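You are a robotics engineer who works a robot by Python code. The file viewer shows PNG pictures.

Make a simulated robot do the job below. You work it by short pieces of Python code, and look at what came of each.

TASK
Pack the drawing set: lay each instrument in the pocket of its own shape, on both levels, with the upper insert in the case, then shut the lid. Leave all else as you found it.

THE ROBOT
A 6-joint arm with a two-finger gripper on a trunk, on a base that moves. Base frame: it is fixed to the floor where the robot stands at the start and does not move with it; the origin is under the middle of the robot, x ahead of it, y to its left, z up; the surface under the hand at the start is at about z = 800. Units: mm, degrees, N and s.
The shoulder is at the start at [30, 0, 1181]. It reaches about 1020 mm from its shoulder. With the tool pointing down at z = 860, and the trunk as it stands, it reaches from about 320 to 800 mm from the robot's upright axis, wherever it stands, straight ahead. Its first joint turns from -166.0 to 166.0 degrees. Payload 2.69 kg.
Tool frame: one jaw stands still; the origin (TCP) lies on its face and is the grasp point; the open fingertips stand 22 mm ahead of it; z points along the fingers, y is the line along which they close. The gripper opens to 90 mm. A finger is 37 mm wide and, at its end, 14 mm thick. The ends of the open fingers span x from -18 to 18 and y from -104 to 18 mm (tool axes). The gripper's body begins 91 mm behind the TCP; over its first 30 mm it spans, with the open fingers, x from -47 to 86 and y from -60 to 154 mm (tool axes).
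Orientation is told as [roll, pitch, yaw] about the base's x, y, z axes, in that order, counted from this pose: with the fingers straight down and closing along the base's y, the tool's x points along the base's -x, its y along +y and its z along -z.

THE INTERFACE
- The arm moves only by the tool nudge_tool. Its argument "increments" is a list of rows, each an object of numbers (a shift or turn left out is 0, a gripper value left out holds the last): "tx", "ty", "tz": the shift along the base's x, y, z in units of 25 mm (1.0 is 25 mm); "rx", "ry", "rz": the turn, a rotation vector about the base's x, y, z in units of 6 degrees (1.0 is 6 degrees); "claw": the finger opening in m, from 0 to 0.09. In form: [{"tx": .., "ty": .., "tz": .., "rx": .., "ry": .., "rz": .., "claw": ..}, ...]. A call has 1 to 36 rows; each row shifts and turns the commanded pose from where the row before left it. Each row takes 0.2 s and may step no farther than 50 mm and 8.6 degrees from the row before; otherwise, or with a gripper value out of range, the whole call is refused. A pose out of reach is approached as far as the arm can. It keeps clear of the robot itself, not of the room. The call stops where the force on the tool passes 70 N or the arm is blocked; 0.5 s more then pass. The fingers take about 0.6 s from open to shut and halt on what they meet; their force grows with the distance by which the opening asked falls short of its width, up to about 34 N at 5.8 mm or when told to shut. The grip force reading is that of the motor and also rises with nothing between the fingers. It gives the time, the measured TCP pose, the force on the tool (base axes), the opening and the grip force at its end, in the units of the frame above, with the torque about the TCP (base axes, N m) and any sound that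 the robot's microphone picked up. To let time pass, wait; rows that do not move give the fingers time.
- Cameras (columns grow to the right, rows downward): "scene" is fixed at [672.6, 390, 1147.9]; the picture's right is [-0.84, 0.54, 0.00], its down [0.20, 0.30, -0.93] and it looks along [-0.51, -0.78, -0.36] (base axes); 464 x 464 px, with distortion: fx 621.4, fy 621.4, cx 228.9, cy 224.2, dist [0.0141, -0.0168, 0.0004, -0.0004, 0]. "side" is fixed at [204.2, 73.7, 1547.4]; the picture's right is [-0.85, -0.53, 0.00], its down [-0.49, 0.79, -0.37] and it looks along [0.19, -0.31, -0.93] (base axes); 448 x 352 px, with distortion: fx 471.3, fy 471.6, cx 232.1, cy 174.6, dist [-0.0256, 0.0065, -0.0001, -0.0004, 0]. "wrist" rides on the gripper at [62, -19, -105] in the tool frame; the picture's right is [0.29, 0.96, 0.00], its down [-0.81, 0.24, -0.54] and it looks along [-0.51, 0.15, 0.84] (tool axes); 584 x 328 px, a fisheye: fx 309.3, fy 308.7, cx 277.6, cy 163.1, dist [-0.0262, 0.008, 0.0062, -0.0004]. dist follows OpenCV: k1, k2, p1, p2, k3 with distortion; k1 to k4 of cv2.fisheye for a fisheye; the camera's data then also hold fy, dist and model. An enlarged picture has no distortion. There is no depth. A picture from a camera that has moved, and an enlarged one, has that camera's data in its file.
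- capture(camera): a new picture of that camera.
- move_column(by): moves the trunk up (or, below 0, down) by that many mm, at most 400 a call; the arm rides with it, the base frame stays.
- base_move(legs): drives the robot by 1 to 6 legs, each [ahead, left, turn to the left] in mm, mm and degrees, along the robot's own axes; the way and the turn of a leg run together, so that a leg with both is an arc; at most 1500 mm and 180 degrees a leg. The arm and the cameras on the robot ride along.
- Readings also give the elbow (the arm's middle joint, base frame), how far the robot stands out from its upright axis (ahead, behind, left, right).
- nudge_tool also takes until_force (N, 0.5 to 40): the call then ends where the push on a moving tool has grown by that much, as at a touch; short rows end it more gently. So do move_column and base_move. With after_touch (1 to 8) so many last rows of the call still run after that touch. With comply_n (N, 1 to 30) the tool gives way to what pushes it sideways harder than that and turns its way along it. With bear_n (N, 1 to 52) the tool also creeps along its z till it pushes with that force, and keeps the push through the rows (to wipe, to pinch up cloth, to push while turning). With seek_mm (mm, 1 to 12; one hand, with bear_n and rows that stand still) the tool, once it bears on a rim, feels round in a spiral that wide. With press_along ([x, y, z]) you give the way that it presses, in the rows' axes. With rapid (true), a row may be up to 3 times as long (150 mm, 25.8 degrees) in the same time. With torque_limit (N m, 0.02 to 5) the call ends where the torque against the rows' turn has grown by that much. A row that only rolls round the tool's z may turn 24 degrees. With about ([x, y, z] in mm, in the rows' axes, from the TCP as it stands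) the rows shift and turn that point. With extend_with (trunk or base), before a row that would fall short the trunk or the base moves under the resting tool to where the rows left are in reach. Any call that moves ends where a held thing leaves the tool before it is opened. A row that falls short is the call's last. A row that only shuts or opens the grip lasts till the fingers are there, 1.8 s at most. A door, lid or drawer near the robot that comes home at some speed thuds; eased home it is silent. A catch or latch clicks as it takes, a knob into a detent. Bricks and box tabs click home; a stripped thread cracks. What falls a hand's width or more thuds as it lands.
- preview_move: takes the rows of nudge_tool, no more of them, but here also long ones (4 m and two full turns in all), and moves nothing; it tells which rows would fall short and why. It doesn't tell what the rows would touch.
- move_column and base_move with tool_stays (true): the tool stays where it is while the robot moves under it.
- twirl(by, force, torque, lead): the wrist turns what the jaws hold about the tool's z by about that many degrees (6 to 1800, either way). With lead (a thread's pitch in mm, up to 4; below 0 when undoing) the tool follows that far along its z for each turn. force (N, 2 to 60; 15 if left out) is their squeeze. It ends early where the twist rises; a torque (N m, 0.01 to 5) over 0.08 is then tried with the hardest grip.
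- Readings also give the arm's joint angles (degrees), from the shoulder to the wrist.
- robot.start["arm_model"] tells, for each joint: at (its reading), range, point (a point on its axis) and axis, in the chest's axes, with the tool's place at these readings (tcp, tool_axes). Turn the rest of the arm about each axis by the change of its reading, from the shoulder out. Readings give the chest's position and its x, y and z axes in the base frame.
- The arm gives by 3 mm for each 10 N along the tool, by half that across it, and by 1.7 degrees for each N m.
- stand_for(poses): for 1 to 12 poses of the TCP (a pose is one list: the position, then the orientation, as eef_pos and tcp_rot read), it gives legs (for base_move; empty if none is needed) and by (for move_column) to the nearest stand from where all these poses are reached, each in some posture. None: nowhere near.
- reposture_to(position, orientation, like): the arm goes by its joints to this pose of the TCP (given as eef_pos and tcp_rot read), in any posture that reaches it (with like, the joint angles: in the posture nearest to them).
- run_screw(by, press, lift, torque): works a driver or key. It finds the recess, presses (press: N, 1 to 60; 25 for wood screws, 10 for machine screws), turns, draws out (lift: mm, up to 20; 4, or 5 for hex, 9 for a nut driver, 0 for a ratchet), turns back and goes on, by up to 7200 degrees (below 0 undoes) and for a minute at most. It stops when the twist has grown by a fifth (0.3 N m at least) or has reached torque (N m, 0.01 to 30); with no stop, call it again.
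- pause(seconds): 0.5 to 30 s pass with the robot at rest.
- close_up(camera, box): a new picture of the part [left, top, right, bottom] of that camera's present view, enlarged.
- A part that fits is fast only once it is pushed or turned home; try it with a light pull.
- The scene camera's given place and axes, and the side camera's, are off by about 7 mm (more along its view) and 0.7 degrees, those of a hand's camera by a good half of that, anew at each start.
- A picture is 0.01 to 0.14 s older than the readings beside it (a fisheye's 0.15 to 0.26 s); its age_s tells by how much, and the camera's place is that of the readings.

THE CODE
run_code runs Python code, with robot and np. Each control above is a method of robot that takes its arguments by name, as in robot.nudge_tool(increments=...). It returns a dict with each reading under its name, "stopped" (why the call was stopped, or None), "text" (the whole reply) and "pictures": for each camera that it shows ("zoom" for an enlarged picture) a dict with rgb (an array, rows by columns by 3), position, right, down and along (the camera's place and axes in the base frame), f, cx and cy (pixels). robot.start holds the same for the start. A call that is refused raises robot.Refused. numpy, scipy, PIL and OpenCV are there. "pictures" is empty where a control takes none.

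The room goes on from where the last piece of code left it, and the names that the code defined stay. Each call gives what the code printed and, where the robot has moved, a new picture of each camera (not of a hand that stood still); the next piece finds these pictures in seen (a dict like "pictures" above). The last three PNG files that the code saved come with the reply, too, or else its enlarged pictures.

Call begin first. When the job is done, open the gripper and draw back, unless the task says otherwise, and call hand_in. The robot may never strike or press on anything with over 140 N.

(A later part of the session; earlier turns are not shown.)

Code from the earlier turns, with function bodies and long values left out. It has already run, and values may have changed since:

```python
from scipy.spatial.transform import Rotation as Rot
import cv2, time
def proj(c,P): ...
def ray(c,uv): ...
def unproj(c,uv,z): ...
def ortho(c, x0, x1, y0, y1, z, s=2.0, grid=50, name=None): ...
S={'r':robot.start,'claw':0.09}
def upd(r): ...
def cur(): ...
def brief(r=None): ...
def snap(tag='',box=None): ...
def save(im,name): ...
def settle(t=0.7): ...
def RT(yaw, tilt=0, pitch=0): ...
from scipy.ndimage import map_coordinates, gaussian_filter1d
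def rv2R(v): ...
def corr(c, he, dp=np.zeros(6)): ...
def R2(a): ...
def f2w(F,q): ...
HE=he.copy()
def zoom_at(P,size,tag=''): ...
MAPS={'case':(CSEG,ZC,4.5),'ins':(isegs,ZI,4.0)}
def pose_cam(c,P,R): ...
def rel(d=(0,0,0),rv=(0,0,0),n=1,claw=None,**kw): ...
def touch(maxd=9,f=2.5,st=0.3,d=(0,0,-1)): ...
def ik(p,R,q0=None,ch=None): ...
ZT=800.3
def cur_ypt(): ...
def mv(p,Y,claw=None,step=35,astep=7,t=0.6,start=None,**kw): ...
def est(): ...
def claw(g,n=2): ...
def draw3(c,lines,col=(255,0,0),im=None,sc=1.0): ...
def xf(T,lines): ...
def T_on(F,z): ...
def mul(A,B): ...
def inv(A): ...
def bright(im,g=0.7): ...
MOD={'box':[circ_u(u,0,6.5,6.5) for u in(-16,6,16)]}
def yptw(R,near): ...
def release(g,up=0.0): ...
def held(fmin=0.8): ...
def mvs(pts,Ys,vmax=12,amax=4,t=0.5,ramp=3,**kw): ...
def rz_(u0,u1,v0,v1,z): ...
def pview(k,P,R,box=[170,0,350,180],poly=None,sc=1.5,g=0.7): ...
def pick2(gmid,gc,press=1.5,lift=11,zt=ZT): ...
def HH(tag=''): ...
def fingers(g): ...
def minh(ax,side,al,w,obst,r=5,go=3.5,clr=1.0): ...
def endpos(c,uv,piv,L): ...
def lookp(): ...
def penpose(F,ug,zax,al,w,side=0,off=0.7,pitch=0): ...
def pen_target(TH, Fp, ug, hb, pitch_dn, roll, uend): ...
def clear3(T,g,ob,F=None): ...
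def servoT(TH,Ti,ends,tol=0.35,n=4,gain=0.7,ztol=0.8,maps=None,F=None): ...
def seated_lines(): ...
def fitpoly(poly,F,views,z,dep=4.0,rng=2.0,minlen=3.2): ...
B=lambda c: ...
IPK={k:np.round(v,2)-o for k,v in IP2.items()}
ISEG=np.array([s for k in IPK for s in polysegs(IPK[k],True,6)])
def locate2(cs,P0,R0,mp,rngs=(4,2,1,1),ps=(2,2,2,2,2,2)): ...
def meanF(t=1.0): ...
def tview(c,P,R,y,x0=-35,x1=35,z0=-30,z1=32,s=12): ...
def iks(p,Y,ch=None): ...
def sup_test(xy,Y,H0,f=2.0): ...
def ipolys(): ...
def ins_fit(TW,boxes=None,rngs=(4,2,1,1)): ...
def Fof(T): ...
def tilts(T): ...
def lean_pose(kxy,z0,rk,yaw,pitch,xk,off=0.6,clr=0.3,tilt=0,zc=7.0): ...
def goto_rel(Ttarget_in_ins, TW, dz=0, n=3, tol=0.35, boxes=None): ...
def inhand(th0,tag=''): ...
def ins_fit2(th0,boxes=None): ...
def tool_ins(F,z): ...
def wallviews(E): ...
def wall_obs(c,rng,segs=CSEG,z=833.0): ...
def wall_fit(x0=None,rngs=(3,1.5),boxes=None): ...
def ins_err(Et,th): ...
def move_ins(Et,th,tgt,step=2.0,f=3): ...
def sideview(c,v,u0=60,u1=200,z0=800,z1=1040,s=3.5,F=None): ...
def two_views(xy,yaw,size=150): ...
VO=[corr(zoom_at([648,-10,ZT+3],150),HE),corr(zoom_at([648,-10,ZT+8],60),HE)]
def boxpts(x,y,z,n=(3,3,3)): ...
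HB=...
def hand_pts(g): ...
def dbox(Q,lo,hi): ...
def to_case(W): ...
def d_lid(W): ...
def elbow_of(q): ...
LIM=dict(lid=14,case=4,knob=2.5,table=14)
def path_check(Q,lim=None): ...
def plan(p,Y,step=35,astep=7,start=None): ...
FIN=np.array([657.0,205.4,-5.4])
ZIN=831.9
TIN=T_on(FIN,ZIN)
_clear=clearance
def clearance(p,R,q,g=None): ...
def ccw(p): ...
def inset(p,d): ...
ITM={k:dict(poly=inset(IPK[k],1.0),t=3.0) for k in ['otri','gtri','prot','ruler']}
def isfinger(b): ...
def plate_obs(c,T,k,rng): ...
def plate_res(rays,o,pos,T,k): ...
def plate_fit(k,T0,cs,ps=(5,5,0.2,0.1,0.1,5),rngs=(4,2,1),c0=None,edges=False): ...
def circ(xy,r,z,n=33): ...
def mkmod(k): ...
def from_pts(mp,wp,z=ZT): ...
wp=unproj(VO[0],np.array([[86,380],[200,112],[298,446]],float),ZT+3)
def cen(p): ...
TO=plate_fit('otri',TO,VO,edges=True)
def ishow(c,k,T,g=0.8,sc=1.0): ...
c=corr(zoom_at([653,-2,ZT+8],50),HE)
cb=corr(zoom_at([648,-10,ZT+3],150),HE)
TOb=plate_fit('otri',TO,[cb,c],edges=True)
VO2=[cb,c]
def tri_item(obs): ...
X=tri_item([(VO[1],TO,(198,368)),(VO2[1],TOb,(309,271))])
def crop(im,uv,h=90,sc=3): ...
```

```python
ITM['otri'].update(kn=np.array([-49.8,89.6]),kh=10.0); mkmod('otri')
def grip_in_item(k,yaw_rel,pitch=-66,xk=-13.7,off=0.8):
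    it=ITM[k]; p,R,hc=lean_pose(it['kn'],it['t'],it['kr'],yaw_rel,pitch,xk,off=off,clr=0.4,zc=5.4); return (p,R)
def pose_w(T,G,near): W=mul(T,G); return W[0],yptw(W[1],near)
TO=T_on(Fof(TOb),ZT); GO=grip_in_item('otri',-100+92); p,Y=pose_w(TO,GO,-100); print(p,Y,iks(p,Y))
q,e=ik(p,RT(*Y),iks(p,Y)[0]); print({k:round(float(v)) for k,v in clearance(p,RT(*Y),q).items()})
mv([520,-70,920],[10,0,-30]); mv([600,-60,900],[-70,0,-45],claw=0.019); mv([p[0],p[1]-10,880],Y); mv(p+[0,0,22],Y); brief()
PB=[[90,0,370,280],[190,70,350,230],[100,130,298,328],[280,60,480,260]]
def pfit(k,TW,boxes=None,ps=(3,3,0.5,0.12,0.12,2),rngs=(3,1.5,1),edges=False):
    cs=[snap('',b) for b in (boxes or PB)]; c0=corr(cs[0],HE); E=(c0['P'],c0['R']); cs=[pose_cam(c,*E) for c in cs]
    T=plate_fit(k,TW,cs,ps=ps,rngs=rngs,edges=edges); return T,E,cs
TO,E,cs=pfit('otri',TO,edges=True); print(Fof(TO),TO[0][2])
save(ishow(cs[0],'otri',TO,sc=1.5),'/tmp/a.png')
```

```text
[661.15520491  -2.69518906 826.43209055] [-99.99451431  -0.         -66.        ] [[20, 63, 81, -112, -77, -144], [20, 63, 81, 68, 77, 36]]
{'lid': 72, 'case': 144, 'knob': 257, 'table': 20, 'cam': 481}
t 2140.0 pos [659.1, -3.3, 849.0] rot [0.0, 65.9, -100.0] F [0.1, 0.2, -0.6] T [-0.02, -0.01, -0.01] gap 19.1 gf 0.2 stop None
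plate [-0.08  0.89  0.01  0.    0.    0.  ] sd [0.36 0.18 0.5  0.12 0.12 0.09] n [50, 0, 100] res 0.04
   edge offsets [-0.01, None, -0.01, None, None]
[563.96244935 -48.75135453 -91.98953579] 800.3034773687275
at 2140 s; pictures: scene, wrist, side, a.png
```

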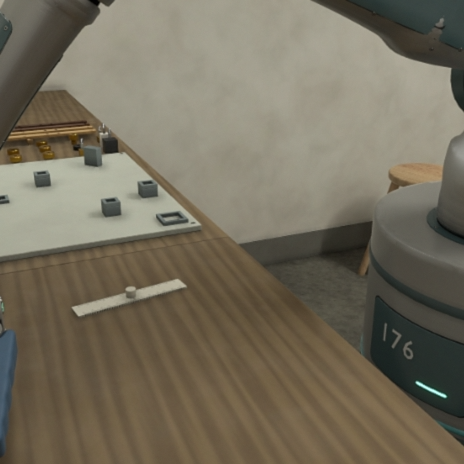

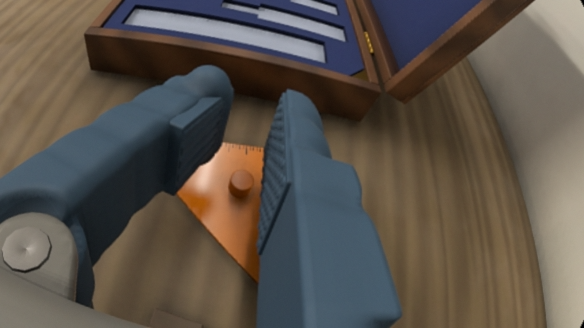

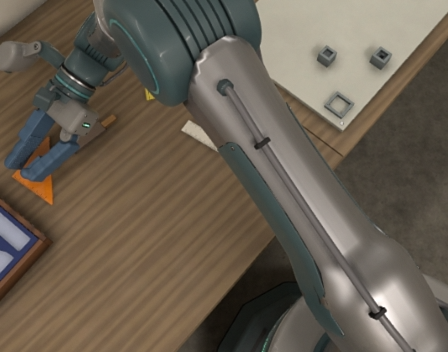

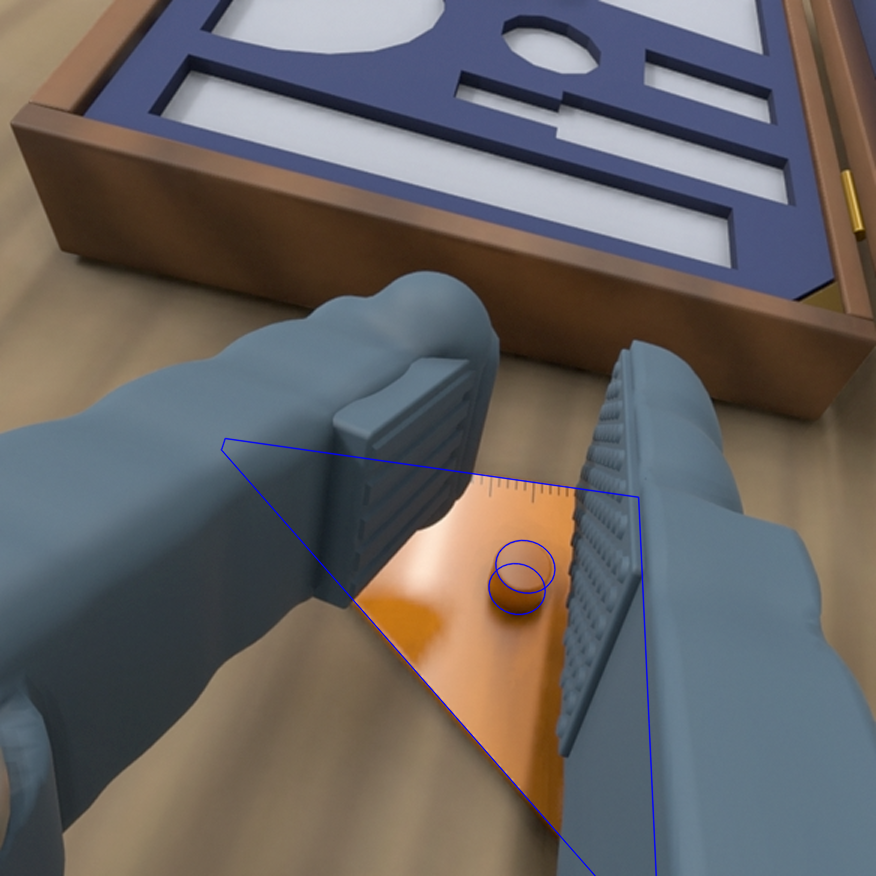

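```python
def align(k,TW,G,dz,n=3,tol=0.3,zfix=None):
    for i in range(n+1):
        TW,E,cs=pfit(k,TW,rngs=(2,1)); Tt=mul(TW,G); d=Tt[0]+[0,0,dz]-E[0]; rv=Rot.from_matrix(Tt[1]@E[1].T).as_rotvec(degrees=True)
        TW=T_on(Fof(TW),ZT if zfix is None else zfix); print('   d',np.round(d,2),'rv',np.round(rv,2))
        if (np.abs(d[:2]).max()<tol and abs(d[2])<0.8 and np.abs(rv[:2]).max()<0.6) or i==n: break
        rel(d*(0.8 if np.linalg.norm(d)<1.5 else 1),rv*(np.abs(rv)>0.4),n=max(1,int(np.linalg.norm(d)/3)+1),until_force=4); settle(0.6)
    return TW
def gstate(k,TW,**kw):
    T,E,cs=pfit(k,TW,**kw); th=mul(inv(E),T); it=ITM[k]; kb=th[1]@[*it['kn'],it['t']]+th[0]; dn=-th[1][:,2]; H=kb@dn; lam=np.array([dn[2],0,-dn[0]]); lam/=np.linalg.norm(lam)
    s=(np.array([-15.4,0,21.3])-kb)@lam
    print('  H',round(H,2),'s behind corner',round(s,2),'knob y',round(kb[1],2),'down in tool',np.round(dn,3),'z',round(T[0][2]+(T[1]@[*it['kn'],0])[2],2),'tilts',tilts(T),'gap',S['r']['finger_gap'],S['r']['grasp_force'])
    return th,T,E,cs
TO=align('otri',TO,GO,12,n=1); TO=align('otri',TO,GO,2.0)
r=touch(5,f=1.8,st=0.25); print(r['stopped']); settle(); print(meanF())
th,T,E,cs=gstate('otri',TO); save(ishow(cs[1],'otri',T,sc=1.5),'/tmp/a.png')
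```

```text
plate [0.01 0.01 0.02 0.   0.   0.  ] sd [0.36 0.18 0.5  0.12 0.12 0.09] n [50, 0, 100] res 0.04
   d [  1.96   1.17 -10.39] rv [ 0.1  -0.1   0.07]
plate [ 1.25 -0.77  0.    0.02  0.01 -0.22] sd [0.38 0.2  0.5  0.12 0.12 0.12] n [51, 0, 88] res 0.03
   d [-0.29 -1.68 -0.51] rv [ 0.13 -0.07 -0.11]
plate [0.01 0.   0.02 0.02 0.01 0.  ] sd [0.38 0.2  0.5  0.12 0.12 0.12] n [54, 0, 89] res 0.03
   d [ -0.28  -1.69 -10.49] rv [ 0.13 -0.07 -0.11]
plate [-0.79 -0.02  0.04  0.02  0.01  0.01] sd [0.41 0.21 0.49 0.12 0.12 0.13] n [35, 0, 73] res 0.04
   d [ 0.83  0.07 -1.3 ] rv [ 0.1  -0.09 -0.13]
plate [-0.09  0.25  0.02  0.01  0.01  0.16] sd [0.41 0.22 0.49 0.12 0.12 0.11] n [30, 0, 68] res 0.04
   d [-0.94  0.69 -0.71] rv [ 0.15 -0.02 -0.  ]
plate [-0.16  0.5   0.02  0.01  0.    0.04] sd [0.41 0.22 0.49 0.12 0.12 0.11] n [33, 0, 66] res 0.04
   d [ 0.08 -0.42  0.71] rv [ 0.11 -0.05  0.09]
stopped in row 10: the force on the tool changed by as much as was asked; the commanded pose now lies on the row's line, as far along as the tool got
('[0.2, 0.47, 1.4]', [0.06, 0.01, 0.03])
plate [ 0.71 -0.99  0.01  0.01  0.01 -0.01] sd [0.42 0.22 0.49 0.12 0.12 0.11] n [33, 0, 65] res 0.03
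  H 22.22 s behind corner 14.16 knob y -6.46 down in tool [-0.913 -0.     0.408] z 800.31 tilts [-0.01  0.01] gap 19.1 0.0
at 2150 s; pictures: scene, wrist, side, a.png
```

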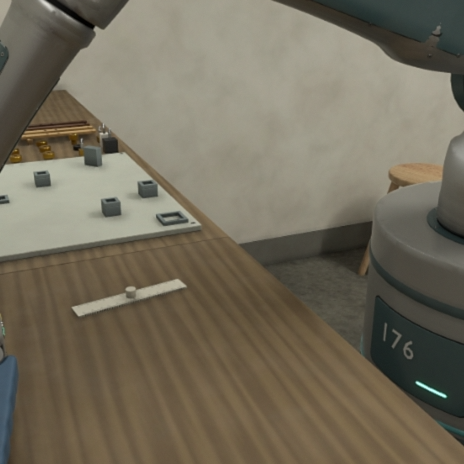

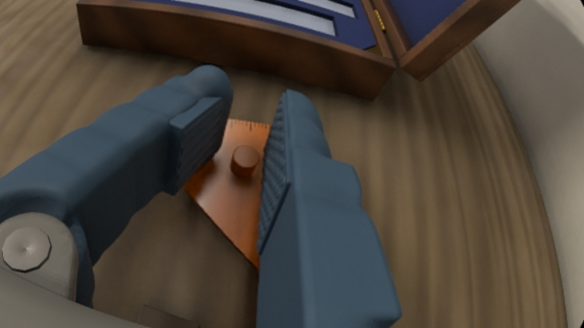

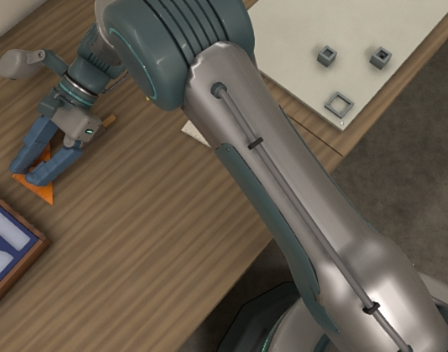

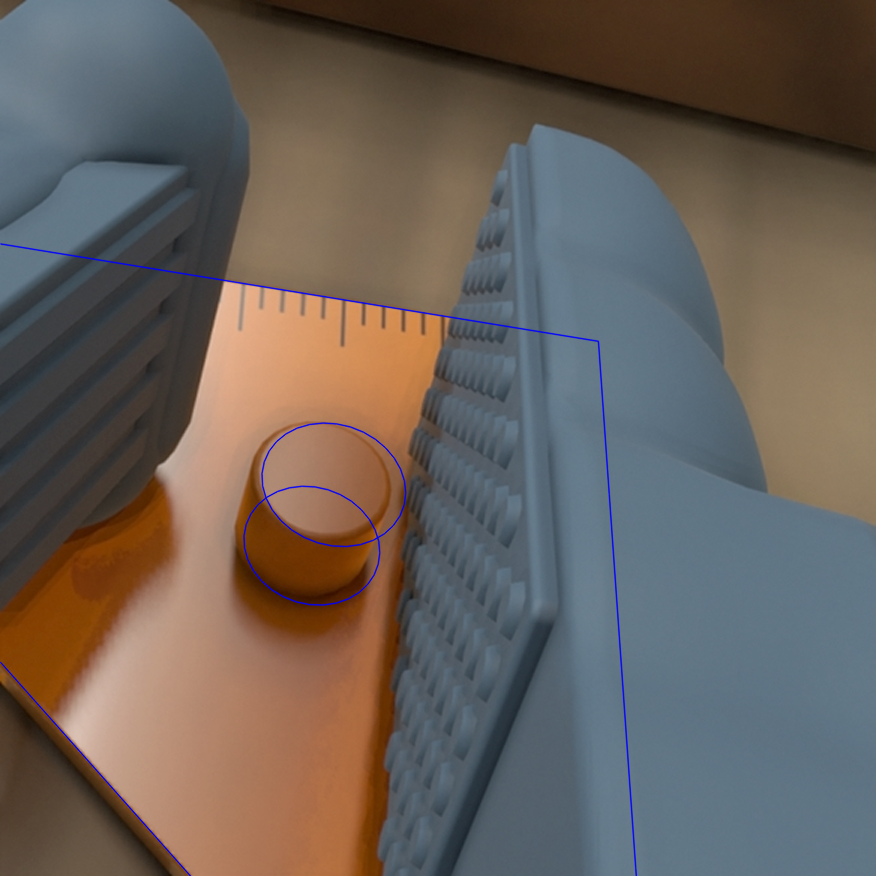

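```python
def knob_tool(c,uv,H,dn,kh=10):
    d=ray(c,[uv])[0]@c['R']; o=(c['position']-c['P'])@c['R']; X=o+d*((H-kh-o@dn)/(d@dn)); lam=np.array([dn[2],0,-dn[0]]); lam/=np.linalg.norm(lam)
    return round(float((np.array([-15.4,0,21.3])-X)@lam),2),round(float(X[1]),2)
q15=lambda x,y: ((x+.5)/1.5-.5,(y+.5)/1.5-.5)
dn=-th[1][:,2]
for H in (22.2,23.3,24.3,25.3):
    T0=(T[0]-[0,0,H-22.22],T[1]); T2=plate_fit('otri',T0,cs,ps=(3,3,0.01,0.1,0.1,2),rngs=(2,1)); uv=proj(cs[1],T2[1]@[*ITM['otri']['kn'],13]+T2[0])
    print(H,knob_tool(cs[1],q15(321,481),H,dn),np.round((uv+.5)*1.5,0))
```

```text
plate [ 0.02  0.01  0.    0.01  0.   -0.01] sd [0.06 0.08 0.01 0.1  0.1  0.11] n [33, 0, 65] res 0.03
22.2 (14.31, -7.55) [335. 484.]
plate [-0.92 -0.44  0.    0.01  0.   -0.01] sd [0.06 0.08 0.01 0.1  0.1  0.11] n [32, 0, 63] res 0.03
23.3 (13.56, -7.47) [327. 480.]
plate [-1.76 -0.85  0.    0.01  0.    0.02] sd [0.06 0.08 0.01 0.1  0.1  0.11] n [31, 0, 63] res 0.03
24.3 (12.88, -7.4) [321. 478.]
plate [ 0.23  1.6  -0.    0.   -0.   -0.03] sd [0.07 0.09 0.01 0.1  0.1  0.1 ] n [16, 0, 65] res 0.03
25.3 (12.19, -7.33) [346. 508.]
at 2150 s; pictures: none, as the robot has not moved
```

```python
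claw(15,n=2); claw(9.0,n=3); settle(0.5); brief()
TO=(T[0]-[0,0,1.6],T[1]); TO=plate_fit('otri',TO,cs,ps=(3,3,0.01,0.1,0.1,2),rngs=(2,1)); th=mul(inv(E),TO)
def hfit(k,th,ps=(1.5,1.5,0.3,1.0,1.0,3),rngs=(2.5,1.2,1),boxes=None):
    p,R=est(); return gstate(k,mul((p,R),th),ps=ps,rngs=rngs,boxes=boxes)
th1,T,E,cs=hfit('otri',th,ps=(2,2,0.05,0.1,0.1,3)); ia=ishow(cs[1],'otri',T)
S['gheld']=S['r']['finger_gap']; S['stop']=None
r=rel((0,0,5),n=4); S['stop']=r['stopped']; settle(); brief(); held(); th2,T,E,cs=hfit('otri',th1); ib=ishow(cs[1],'otri',mul(E,th1))
r=upd(robot.nudge_tool(increments=([{'tz':0.08}]*2+[{'tz':-0.08}]*2)*5)); S['stop']=r['stopped']; settle(); held(); th3,T,E,cs=hfit('otri',th2); ic=ishow(cs[1],'otri',mul(E,th1))
save(np.hstack([ia,ib,ic]),'/tmp/a.png')
```

```text
t 2153.0 pos [662.4, -1.7, 827.0] rot [0.8, 66.0, -99.3] F [0.8, 0.3, 1.7] T [-0.02, -0.04, 0.0] gap 10.6 gf 10.1 stop None
plate [-1.35 -0.67  0.    0.01  0.    0.04] sd [0.06 0.08 0.01 0.1  0.1  0.11] n [31, 0, 64] res 0.04
plate [ 0.84  1.91 -0.    0.   -0.    2.83] sd [0.08 0.09 0.05 0.1  0.1  0.13] n [19, 0, 65] res 0.04
  H 23.82 s behind corner 13.48 knob y -5.3 down in tool [-0.913  0.     0.408] z 799.7 tilts [0.04 0.27] gap 10.6 10.1
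t 2154.9 pos [660.8, -2.0, 830.3] rot [0.6, 66.0, -99.4] F [-0.3, 0.7, -0.3] T [0.0, 0.04, 0.02] gap 10.6 gf 9.8 stop None
plate [ 0.02  0.12  0.    0.07  0.04 -0.05] sd [0.49 0.5  0.3  0.75 0.87 0.34] n [20, 0, 63] res 0.03
  H 23.81 s behind corner 13.48 knob y -5.18 down in tool [-0.913  0.001  0.409] z 803.54 tilts [-0.02  0.28] gap 10.6 9.8
plate [ 0.01  0.01  0.01 -0.02  0.03  0.  ] sd [0.49 0.51 0.3  0.78 0.87 0.34] n [19, 0, 64] res 0.04
  H 23.8 s behind corner 13.49 knob y -5.16 down in tool [-0.912  0.001  0.409] z 804.92 tilts [-0.08  0.3 ] gap 10.6 10.1
at 2160 s; pictures: scene, wrist, side, a.png
```

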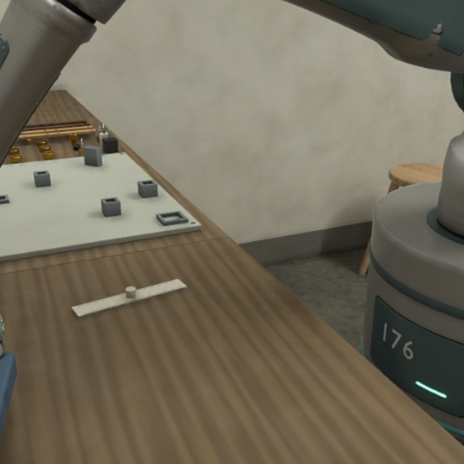

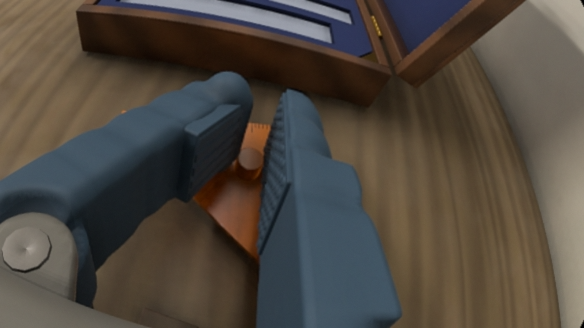

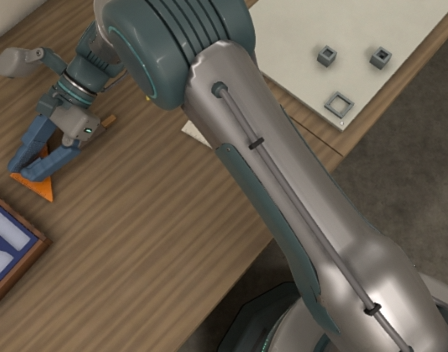

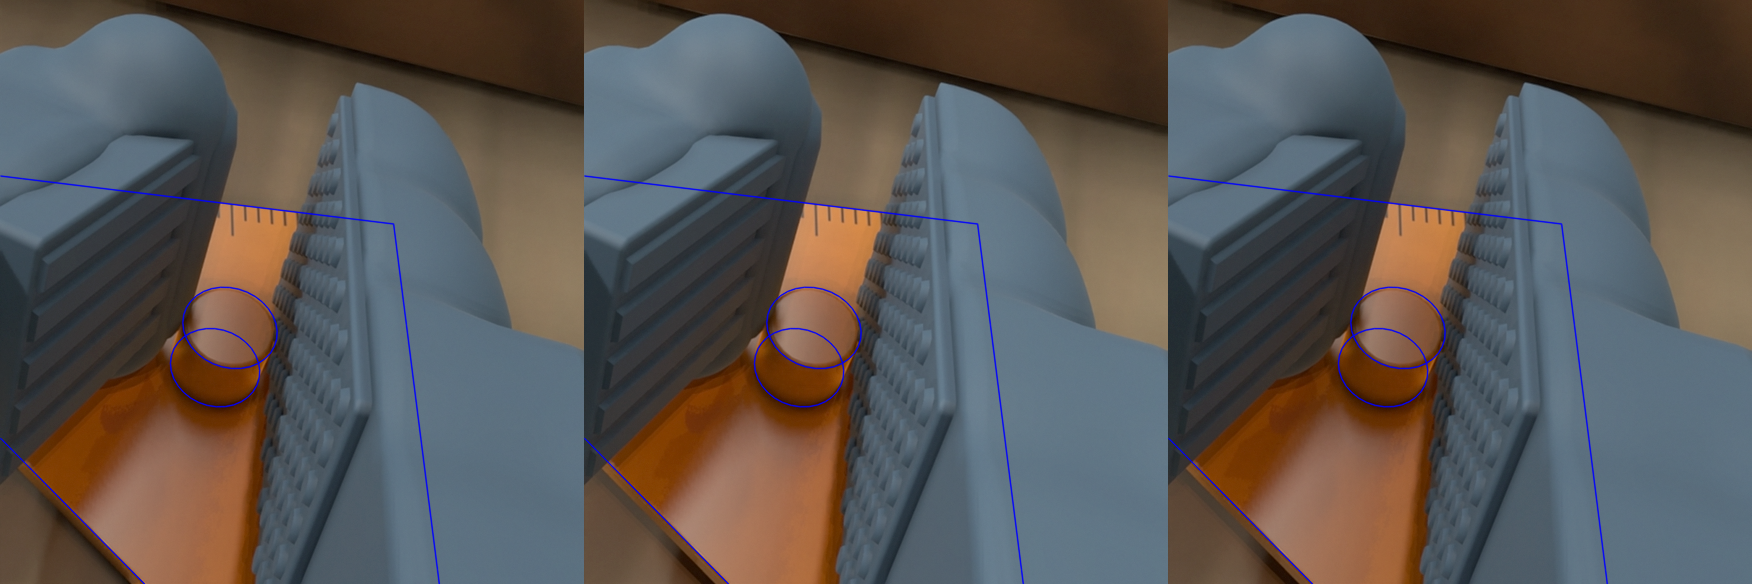

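```python
def tool_at(k,th,kxy,ang,zb):
    F=np.array([*(np.array(kxy)-R2(ang)@ITM[k]['kn']),ang]); W=mul(T_on(F,zb),inv(th)); return W[0],yptw(W[1],cur_ypt()[0])
def let_go(g=17,side=1.0,up=25):
    S['gheld']=None; S['stop']=None; release(g,0.3); rel(cur()[1]@[0,side,0]+[0,0,1.5],n=2); rel((0,0,up-1.5),n=5); settle(0.5)
thO=th3; a=Fof(T)[2]
w=[tool_at('otri',thO,xy,a,z) for xy,z in [((648,8),ZT+13),((540,8),ZT+13),((470,-25),ZT+7),((430,-40),ZT+4)]]
mvs([x[0] for x in w],[x[1] for x in w],vmax=10); held(); th,T,E,cs=hfit('otri',thO)
r=touch(8,f=1.8,st=0.3); print(r['stopped']); settle(); th,T,E,cs=hfit('otri',th)
let_go(); TO,E,cs=pfit('otri',T_on(Fof(T),ZT)); print(Fof(TO)); save(ishow(cs[0],'otri',TO),'/tmp/a.png')
```

```text
plate [ 0.04  0.14 -0.    0.01 -0.03 -0.05] sd [0.5  0.52 0.3  0.98 0.89 0.5 ] n [4, 0, 22] res 0.03
  H 23.8 s behind corner 13.5 knob y -5.02 down in tool [-0.913  0.001  0.409] z 803.8 tilts [-0.   -0.29] gap 10.6 9.9
stopped in row 17: the force on the tool changed by as much as was asked; the commanded pose now lies on the row's line, as far along as the tool got
plate [-0.02 -0.08  0.   -0.06 -0.    0.27] sd [0.5  0.53 0.3  0.98 0.89 0.5 ] n [5, 0, 25] res 0.02
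  H 23.81 s behind corner 13.49 knob y -5.1 down in tool [-0.913 -0.     0.408] z 799.94 tilts [-0.01 -0.31] gap 10.6 10.2
t 2171.9 pos [435.0, -42.0, 826.6] rot [-0.8, 65.9, -101.0] F [0.0, 0.7, -0.2] T [-0.03, -0.03, 0.02] gap 16.4 gf 0.0 stop None
plate [ 0.69 -0.19  0.   -0.   -0.   -0.2 ] sd [0.35 0.17 0.5  0.12 0.12 0.08] n [38, 0, 94] res 0.03
[340.34665779 -92.4971119  -88.89912807]
at 2175 s; pictures: scene, wrist, side, a.png
```

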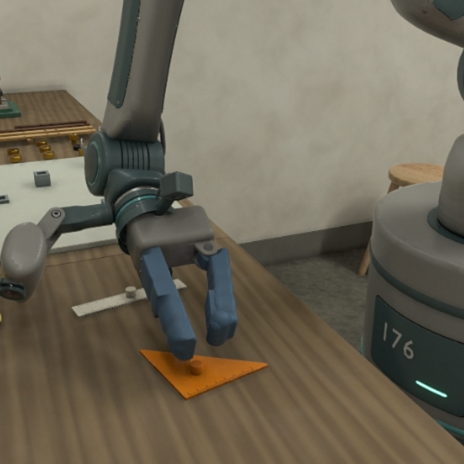

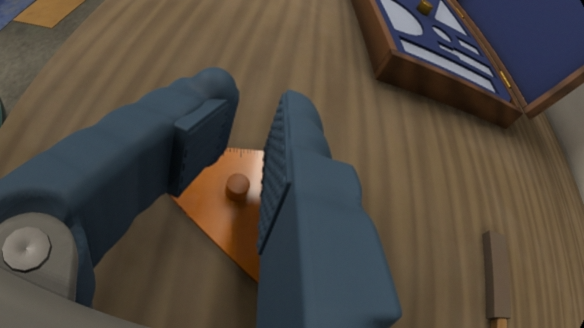

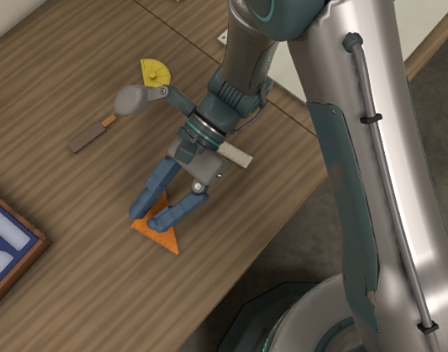

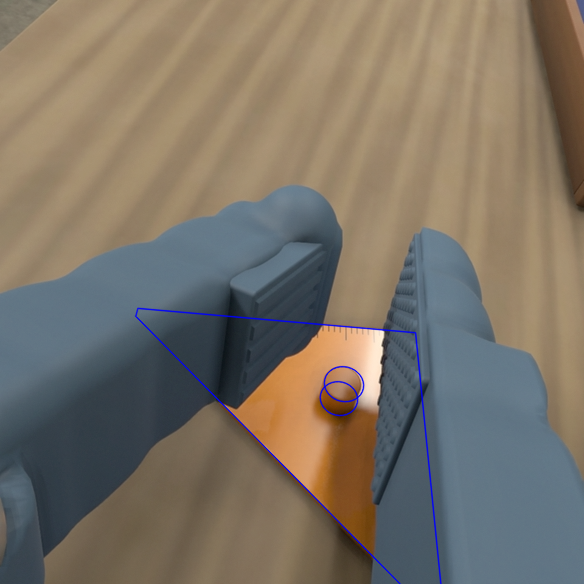

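```python
TO=T_on(Fof(TO),ZT); GO=grip_in_item('otri',105); p,Y=pose_w(TO,GO,10); print(p,Y,iks(p,Y))
pp,YY=pose_w(T_on(FIN,ZIN-4),GO,100); q,e=ik(pp,RT(*YY),iks(pp,YY)[0]); print(pp,YY,np.round(q),{k:round(float(v)) for k,v in clearance(pp,RT(*YY),q).items()})
mv([435,-42,875],cur_ypt(),t=0); mv([p[0],p[1],875],Y,claw=0.018); mv(p+[0,0,20],Y)
TO=align('otri',TO,GO,12,n=1); TO=align('otri',TO,GO,2.0)
r=touch(5,f=1.8,st=0.25); print(r['stopped']); settle(); print(meanF())
def contact_fit(k,TW,H=23.8):
    p,R=est(); T0=T_on(Fof(TW),p[2]-H-ITM[k]['t']); return gstate(k,T0,ps=(3,3,0.3,0.12,0.12,2))
th,T,E,cs=contact_fit('otri',TO); save(np.hstack([ishow(cs[0],'otri',T),ishow(cs[1],'otri',T)]),'/tmp/a.png')
```

```text
[426.47341402 -34.62883437 826.43209055] [ 1.61008719e+01 -4.77083202e-15 -6.60000000e+01] [[-2, 61, 87, -13, 97, -7]]
[609.25493565 297.5247226  854.03209055] [ 99.6  -0.  -66. ] [-43.  77.  44. -51. 103. -47.] {'lid': 98, 'case': 46, 'knob': 168, 'table': 48, 'cam': 166}
plate [-0.41 -0.34  0.02  0.01 -0.    0.2 ] sd [0.29 0.17 0.5  0.12 0.12 0.1 ] n [0, 0, 62, 0, 90] res 0.06
   d [-1.19  2.88 -8.54] rv [-0.15 -0.06 -0.07]
plate [ 0.52  0.8  -0.43  0.04 -0.01  0.05] sd [0.14 0.1  0.25 0.11 0.12 0.11] n [3, 3, 58, 0, 84] res 0.05
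   d [-0.53  0.35 -0.04] rv [-0.15 -0.06 -0.04]
plate [-0.01 -0.   -0.43  0.04 -0.01 -0.01] sd [0.14 0.1  0.25 0.11 0.12 0.11] n [3, 3, 59, 0, 84] res 0.06
   d [ -0.52   0.36 -10.04] rv [-0.15 -0.06 -0.05]
plate [ 0.   -0.71 -1.4   0.12 -0.02 -0.12] sd [0.11 0.1  0.18 0.11 0.12 0.1 ] n [23, 3, 50, 0, 19] res 0.06
   d [-0.22 -0.87 -0.25] rv [-0.19 -0.13 -0.13]
plate [-0.03  0.03 -1.37  0.12 -0.02  0.  ] sd [0.11 0.09 0.18 0.11 0.12 0.1 ] n [22, 3, 49, 0, 26] res 0.05
   d [ 0.22 -0.68 -0.16] rv [-0.19 -0.14 -0.13]
plate [-1.22  0.49 -1.1   0.11 -0.02 -0.08] sd [0.11 0.1  0.18 0.11 0.12 0.1 ] n [20, 3, 54, 0, 22] res 0.05
   d [-0.23  0.02 -0.19] rv [-0.21 -0.08 -0.18]
stopped in row 10: the force on the tool changed by as much as was asked; the commanded pose now lies on the row's line, as far along as the tool got
('[0.43, -0.04, 2.49]', [-0.01, 0.0, -0.02])
plate [ 0.85 -1.6   0.07 -0.    0.   -0.12] sd [0.11 0.09 0.16 0.1  0.12 0.1 ] n [21, 3, 55, 0, 17] res 0.05
  H 23.73 s behind corner 13.8 knob y -6.18 down in tool [-0.914 -0.002  0.406] z 799.31 tilts [-0. -0.] gap 17.8 0.0
at 2192 s; pictures: scene, wrist, side, a.png
```

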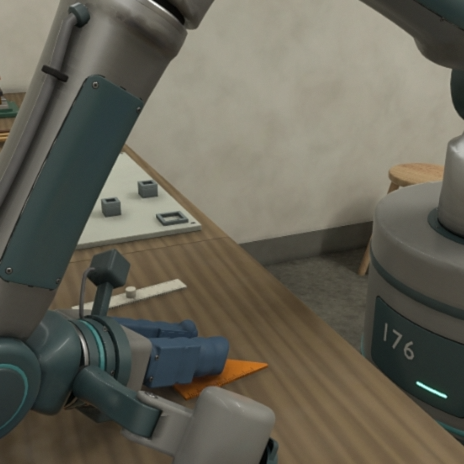

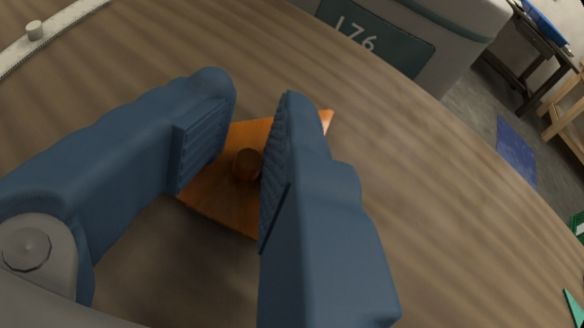

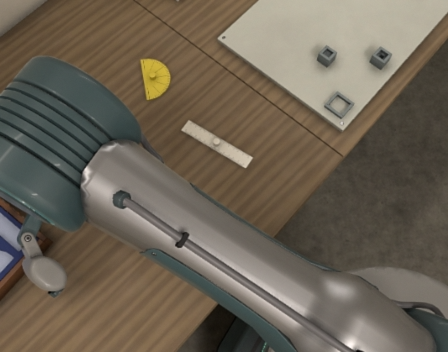

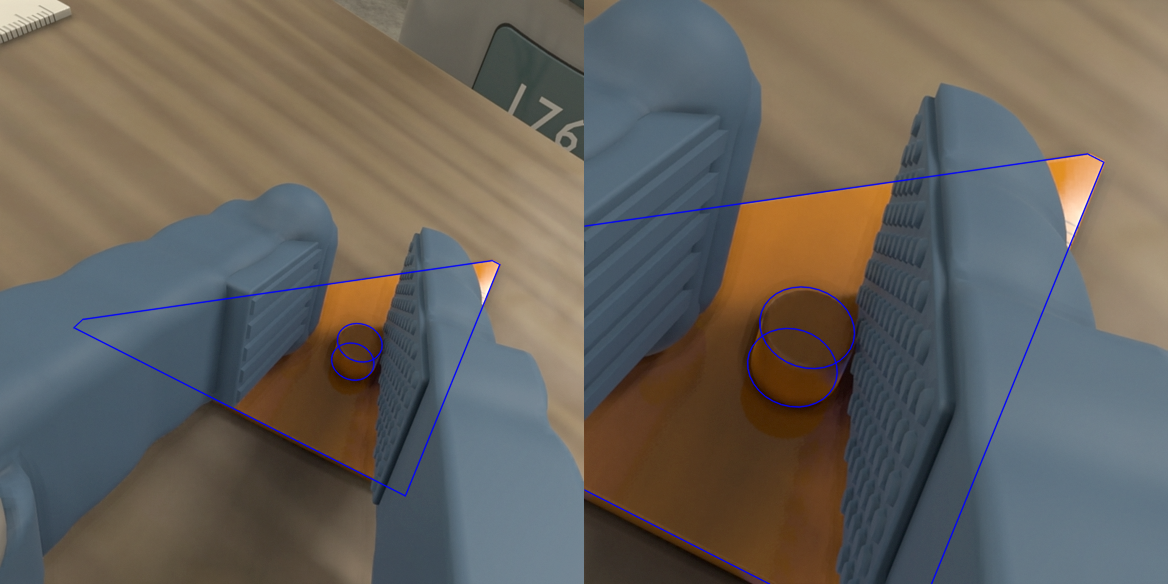

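```python
def grab(k,th,ask=9.0,lift=5):
    claw(14.5,n=2); claw(ask,n=3); settle(0.5); brief()
    S['gheld']=S['r']['finger_gap']; S['stop']=None
    r=rel((0,0,lift),n=4); S['stop']=r['stopped']; settle(); held()
    return hfit(k,th,ps=(2,2,0.3,0.6,0.6,3),rngs=(3,1.5,1))
thO,T,E,cs=grab('otri',th); ia=ishow(cs[0],'otri',T)
kw=f2w(FIN,ITM['otri']['kn']); a0=Fof(T)[2]
w=[tool_at('otri',thO,xy,a,z) for xy,a,z in [((430,-30),a0,ZT+8),((430,120),a0+55,ZT+10),((480,230),FIN[2],ZIN+7),(kw,FIN[2],ZIN+7)]]
mvs([x[0] for x in w],[x[1] for x in w],vmax=11,amax=4); held(); brief()
def place_state(k,th,boxes=None,refit=True):
    if refit: th,T,E,cs=hfit(k,th)
    ti,E,cs=ins_fit(TIN,boxes=boxes,rngs=(3,1.5,1)); T=mul(inv(ti),th); it=ITM[k]
    c=T[1]@[*it['kn'],0]+T[0]; corners=np.c_[it['poly'],np.zeros(len(it['poly']))]@T[1].T+T[0]
    print('  ERR uv',np.round(c[:2]-it['kn'],2),'ang',round(Fof(T)[2],2),'bottom',round(c[2],2),'tilts',tilts(T),'worst corner',round(np.abs(corners[:,:2]-it['poly']).max(),2))
    return th,ti,E,cs,T
thO,ti,E,cs,T=place_state('otri',thO)
def both(k,th,ti,E,box=[120,40,400,320],sc=1.5):
    c=pose_cam(snap('',box),*E); im=ishow(c,k,mul(E,th),sc=sc); return draw3(c,xf(mul(E,ti),MOD['ins']),col=(255,0,0),im=im,sc=sc)
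save(both('otri',thO,ti,E),'/tmp/a.png')
```

```text
t 2194.8 pos [425.7, -35.8, 826.4] rot [0.4, 66.3, 16.3] F [0.7, 0.4, 1.2] T [0.01, 0.01, -0.01] gap 10.4 gf 14.7 stop None
plate [ 0.    0.15 -0.01  0.08 -0.04  1.14] sd [0.44 0.64 0.3  0.51 0.55 0.34] n [22, 3, 38] res 0.04
  H 23.74 s behind corner 13.96 knob y -6.22 down in tool [-0.914 -0.003  0.405] z 804.65 tilts [ 0.16 -0.02] gap 10.4 15.1
t 2199.1 pos [425.9, 47.1, 835.0] rot [0.6, 66.4, 43.6] F [-0.2, -0.2, -1.3] T [-0.03, 0.02, 0.01] gap 8.6 gf 0.0 stop stopped in row 11: the held thing left the tool; the commanded pose is now the measured one
Traceback (most recent call last):
  File "code243", line 9, in <module>
    mvs([x[0] for x in w],[x[1] for x in w],vmax=11,amax=4); held(); brief()
                                                             ~~~~^^
  File "code67", line 5, in held
    raise RuntimeError(f"grip lost: gap {r['finger_gap']} force {r['grasp_force']}")
RuntimeError: grip lost: gap 8.6 force 0.0
at 2200 s; pictures: scene, wrist, side, 3711_zoom.png, 3712_zoom.png, 3713_zoom.png
```

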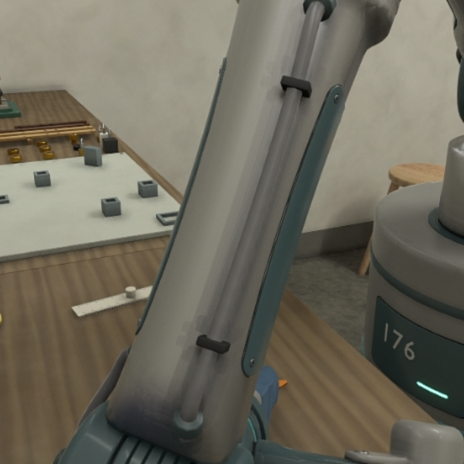

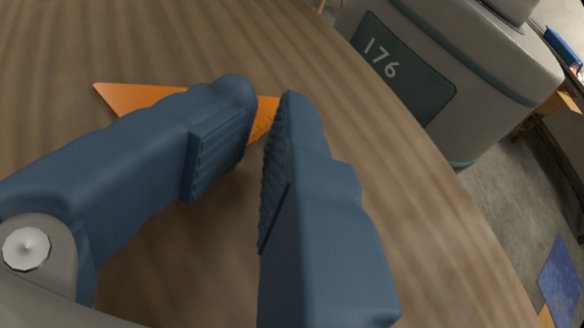

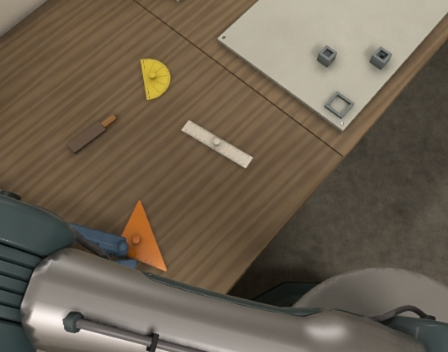

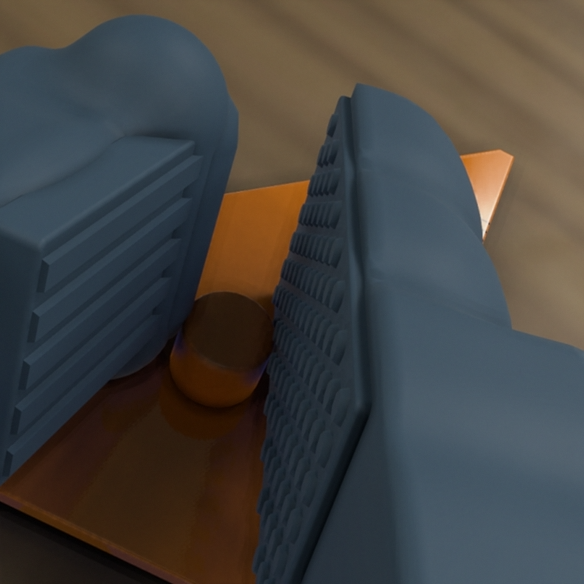

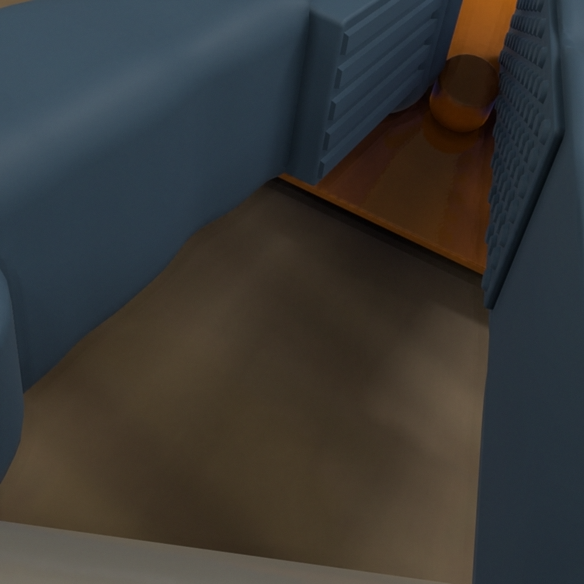

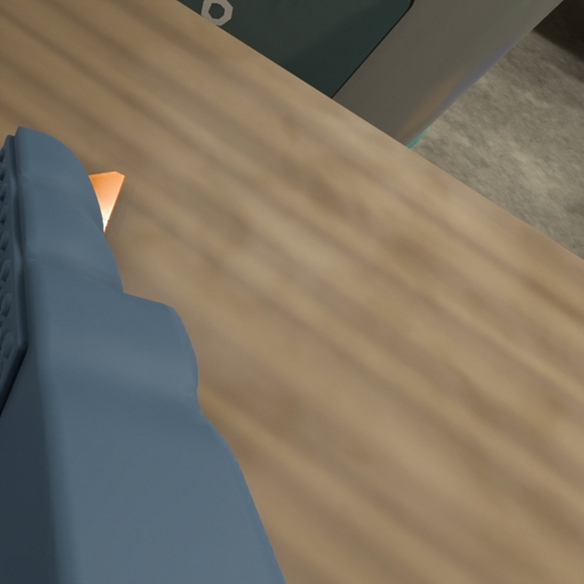

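```python
S['gheld']=None; S['stop']=None
rel((0,0,15),n=3,claw=0.018); mv([425,10,868],[25,0,-66])
def find_plate(k,c,near,angs=np.arange(-180,180,3),rad=40,sc=1.0):
    it=ITM[k]; h=rad+80; im=ortho(c,near[0]-h,near[0]+h,near[1]-h,near[1]+h,ZT+3,s=sc,grid=0).astype(float)
    flat=im.reshape(-1,3); M=np.array([it['ok'](a) for a in flat]).reshape(im.shape[:2]); Fg=np.array([isfinger(a) or a.sum()<12 for a in flat]).reshape(im.shape[:2])
    Wt=np.where(M,1.0,np.where(Fg,0,-1.0)).astype(np.float32); best=(-1e9,)
    for a in angs:
        p=(it['poly']-it['kn'])@R2(a).T; K=np.zeros((161,161),np.uint8); cv2.fillPoly(K,[np.round(np.c_[80-p[:,1],80-p[:,0]]*16).astype(np.int32)],1,8,4)
        r=cv2.matchTemplate(Wt,K.astype(np.float32),cv2.TM_CCORR); i,j=np.unravel_index(r.argmax(),r.shape)
        if r.max()>best[0]: best=(r.max(),a,near[0]+h-(i+80.5),near[1]+h-(j+80.5))
    print('found',np.round(best,1),'of',int(M.sum())); return T_on([*(np.array(best[2:])-R2(best[1])@it['kn']),best[1]],ZT)
c=corr(snap(),HE); TO=find_plate('otri',c,[430,15]); TO,E,cs=pfit('otri',TO,rngs=(5,2,1)); TO=T_on(Fof(TO),ZT); print(Fof(TO),f2w(Fof(TO),ITM['otri']['kn']))
save(ishow(cs[0],'otri',TO),'/tmp/a.png')
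```

```text
found [ 2.667e+03 -8.100e+01  4.325e+02  1.500e+00] of 2926
plate [-0.45  0.21 -1.28  0.06  0.04  1.32] sd [0.06 0.07 0.19 0.11 0.12 0.07] n [19, 0, 95, 0, 104] res 0.04
[353.41586828 -63.06756478 -79.67681059] [432.64129598   1.98265894]
at 2202 s; pictures: scene, wrist, side, a.png
```

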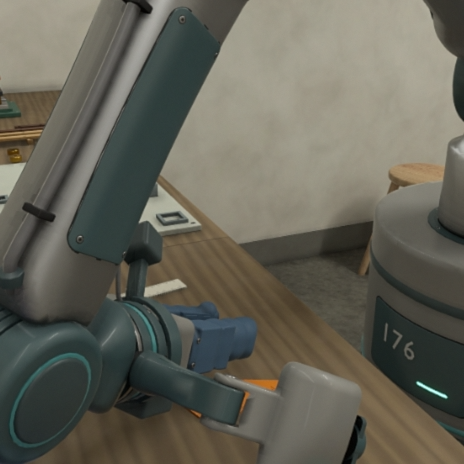

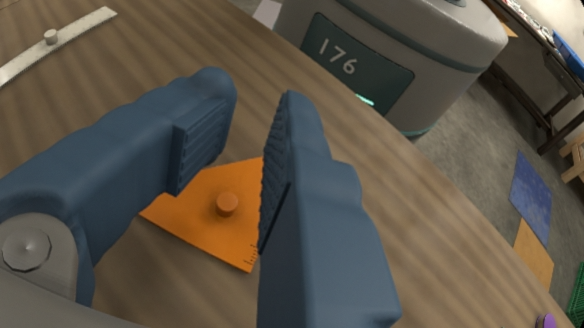

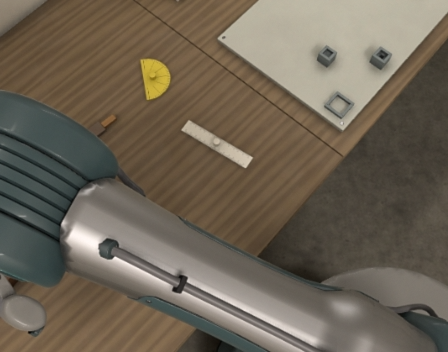

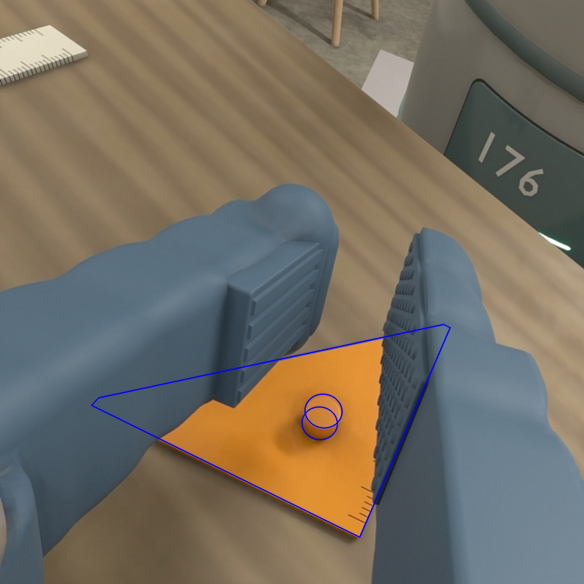

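```python
import io,contextlib
def quiet(f,*a,**k):
    with contextlib.redirect_stdout(io.StringIO()): return f(*a,**k)
def sH(k,th):
    it=ITM[k]; kb=th[1]@[*it['kn'],it['t']]+th[0]; dn=-th[1][:,2]; lam=np.array([dn[2],0,-dn[0]]); lam/=np.linalg.norm(lam)
    return round(float((np.array([-15.4,0,21.3])-kb)@lam),2),round(float(kb@dn),2),round(float(kb[1]),2)
PR=[]
def probe(k,TW,yr,s,dz,pitch=-66,ask=9.0):
    cp,sp=np.cos(np.radians(pitch)),abs(np.sin(np.radians(pitch))); xk=-15.4+((21.3-5.4)*sp-s)/cp
    G=grip_in_item(k,yr,pitch,xk=xk,off=0.4)
    TW=quiet(align,k,TW,G,max(dz,1.0)+0.6,n=2,tol=0.4)
    if dz==0: touch(4,f=1.6,st=0.25); settle(0.5)
    a=quiet(gstate,k,TW,ps=(3,3,1.5,0.12,0.12,2))[0]
    claw(ask,n=3); settle(0.5); g,f=S['r']['finger_gap'],S['r']['grasp_force']
    b,T,E,cs=quiet(gstate,k,TW,ps=(3,3,1.5,0.3,0.3,3),rngs=(3,1.5,1)); print('open',sH(k,a),'shut',sH(k,b),'tilts',tilts(T),'gap',g,'f',f,'gap0',round(g+0.034*f,2))
    PR.append((pitch,sH(k,a),sH(k,b),g,f)); claw(16,n=2); rel((0,0,1.5)); settle(0.5)
    return T_on(Fof(T),ZT)
GO=grip_in_item('otri',105); p,Y=pose_w(TO,GO,20); mv(p+[0,0,18],Y,claw=0.017); TO=quiet(align,'otri',TO,GO,11,n=1)
for s,dz in [(12,0),(14,0),(16,0),(18,0),(14,1),(14,2.5),(16,2.5)]: TO=probe('otri',TO,105,s,dz)
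```

```text
open (11.49, 23.65, -7.23) shut (11.83, 23.84, -5.66) tilts [0.03 0.11] gap 10.6 f 15.5 gap0 11.13
open (14.1, 23.59, -7.47) shut (14.6, 23.62, -5.49) tilts [-0.    0.18] gap 10.7 f 16.1 gap0 11.25
open (15.69, 23.48, -5.88) shut (15.85, 23.28, -5.66) tilts [0.01 0.19] gap 10.4 f 5.7 gap0 10.59
open (18.34, 23.49, -5.98) shut (19.27, 23.57, -5.73) tilts [0.03 0.22] gap 9.4 f 1.0 gap0 9.43
open (14.08, 24.23, -6.16) shut (14.58, 23.98, -5.59) tilts [0.   0.14] gap 10.5 f 9.6 gap0 10.83
open (14.2, 25.79, -6.73) shut (14.84, 25.56, -5.56) tilts [0.03 0.2 ] gap 10.1 f 16.3 gap0 10.65
open (15.43, 26.06, -6.95) shut (13.39, 24.85, -6.79) tilts [-0.03  0.  ] gap 9.1 f 0.1 gap0 9.1
at 2259 s; pictures: scene, wrist, side, 3928_zoom.png, 3929_zoom.png, 3930_zoom.png
```

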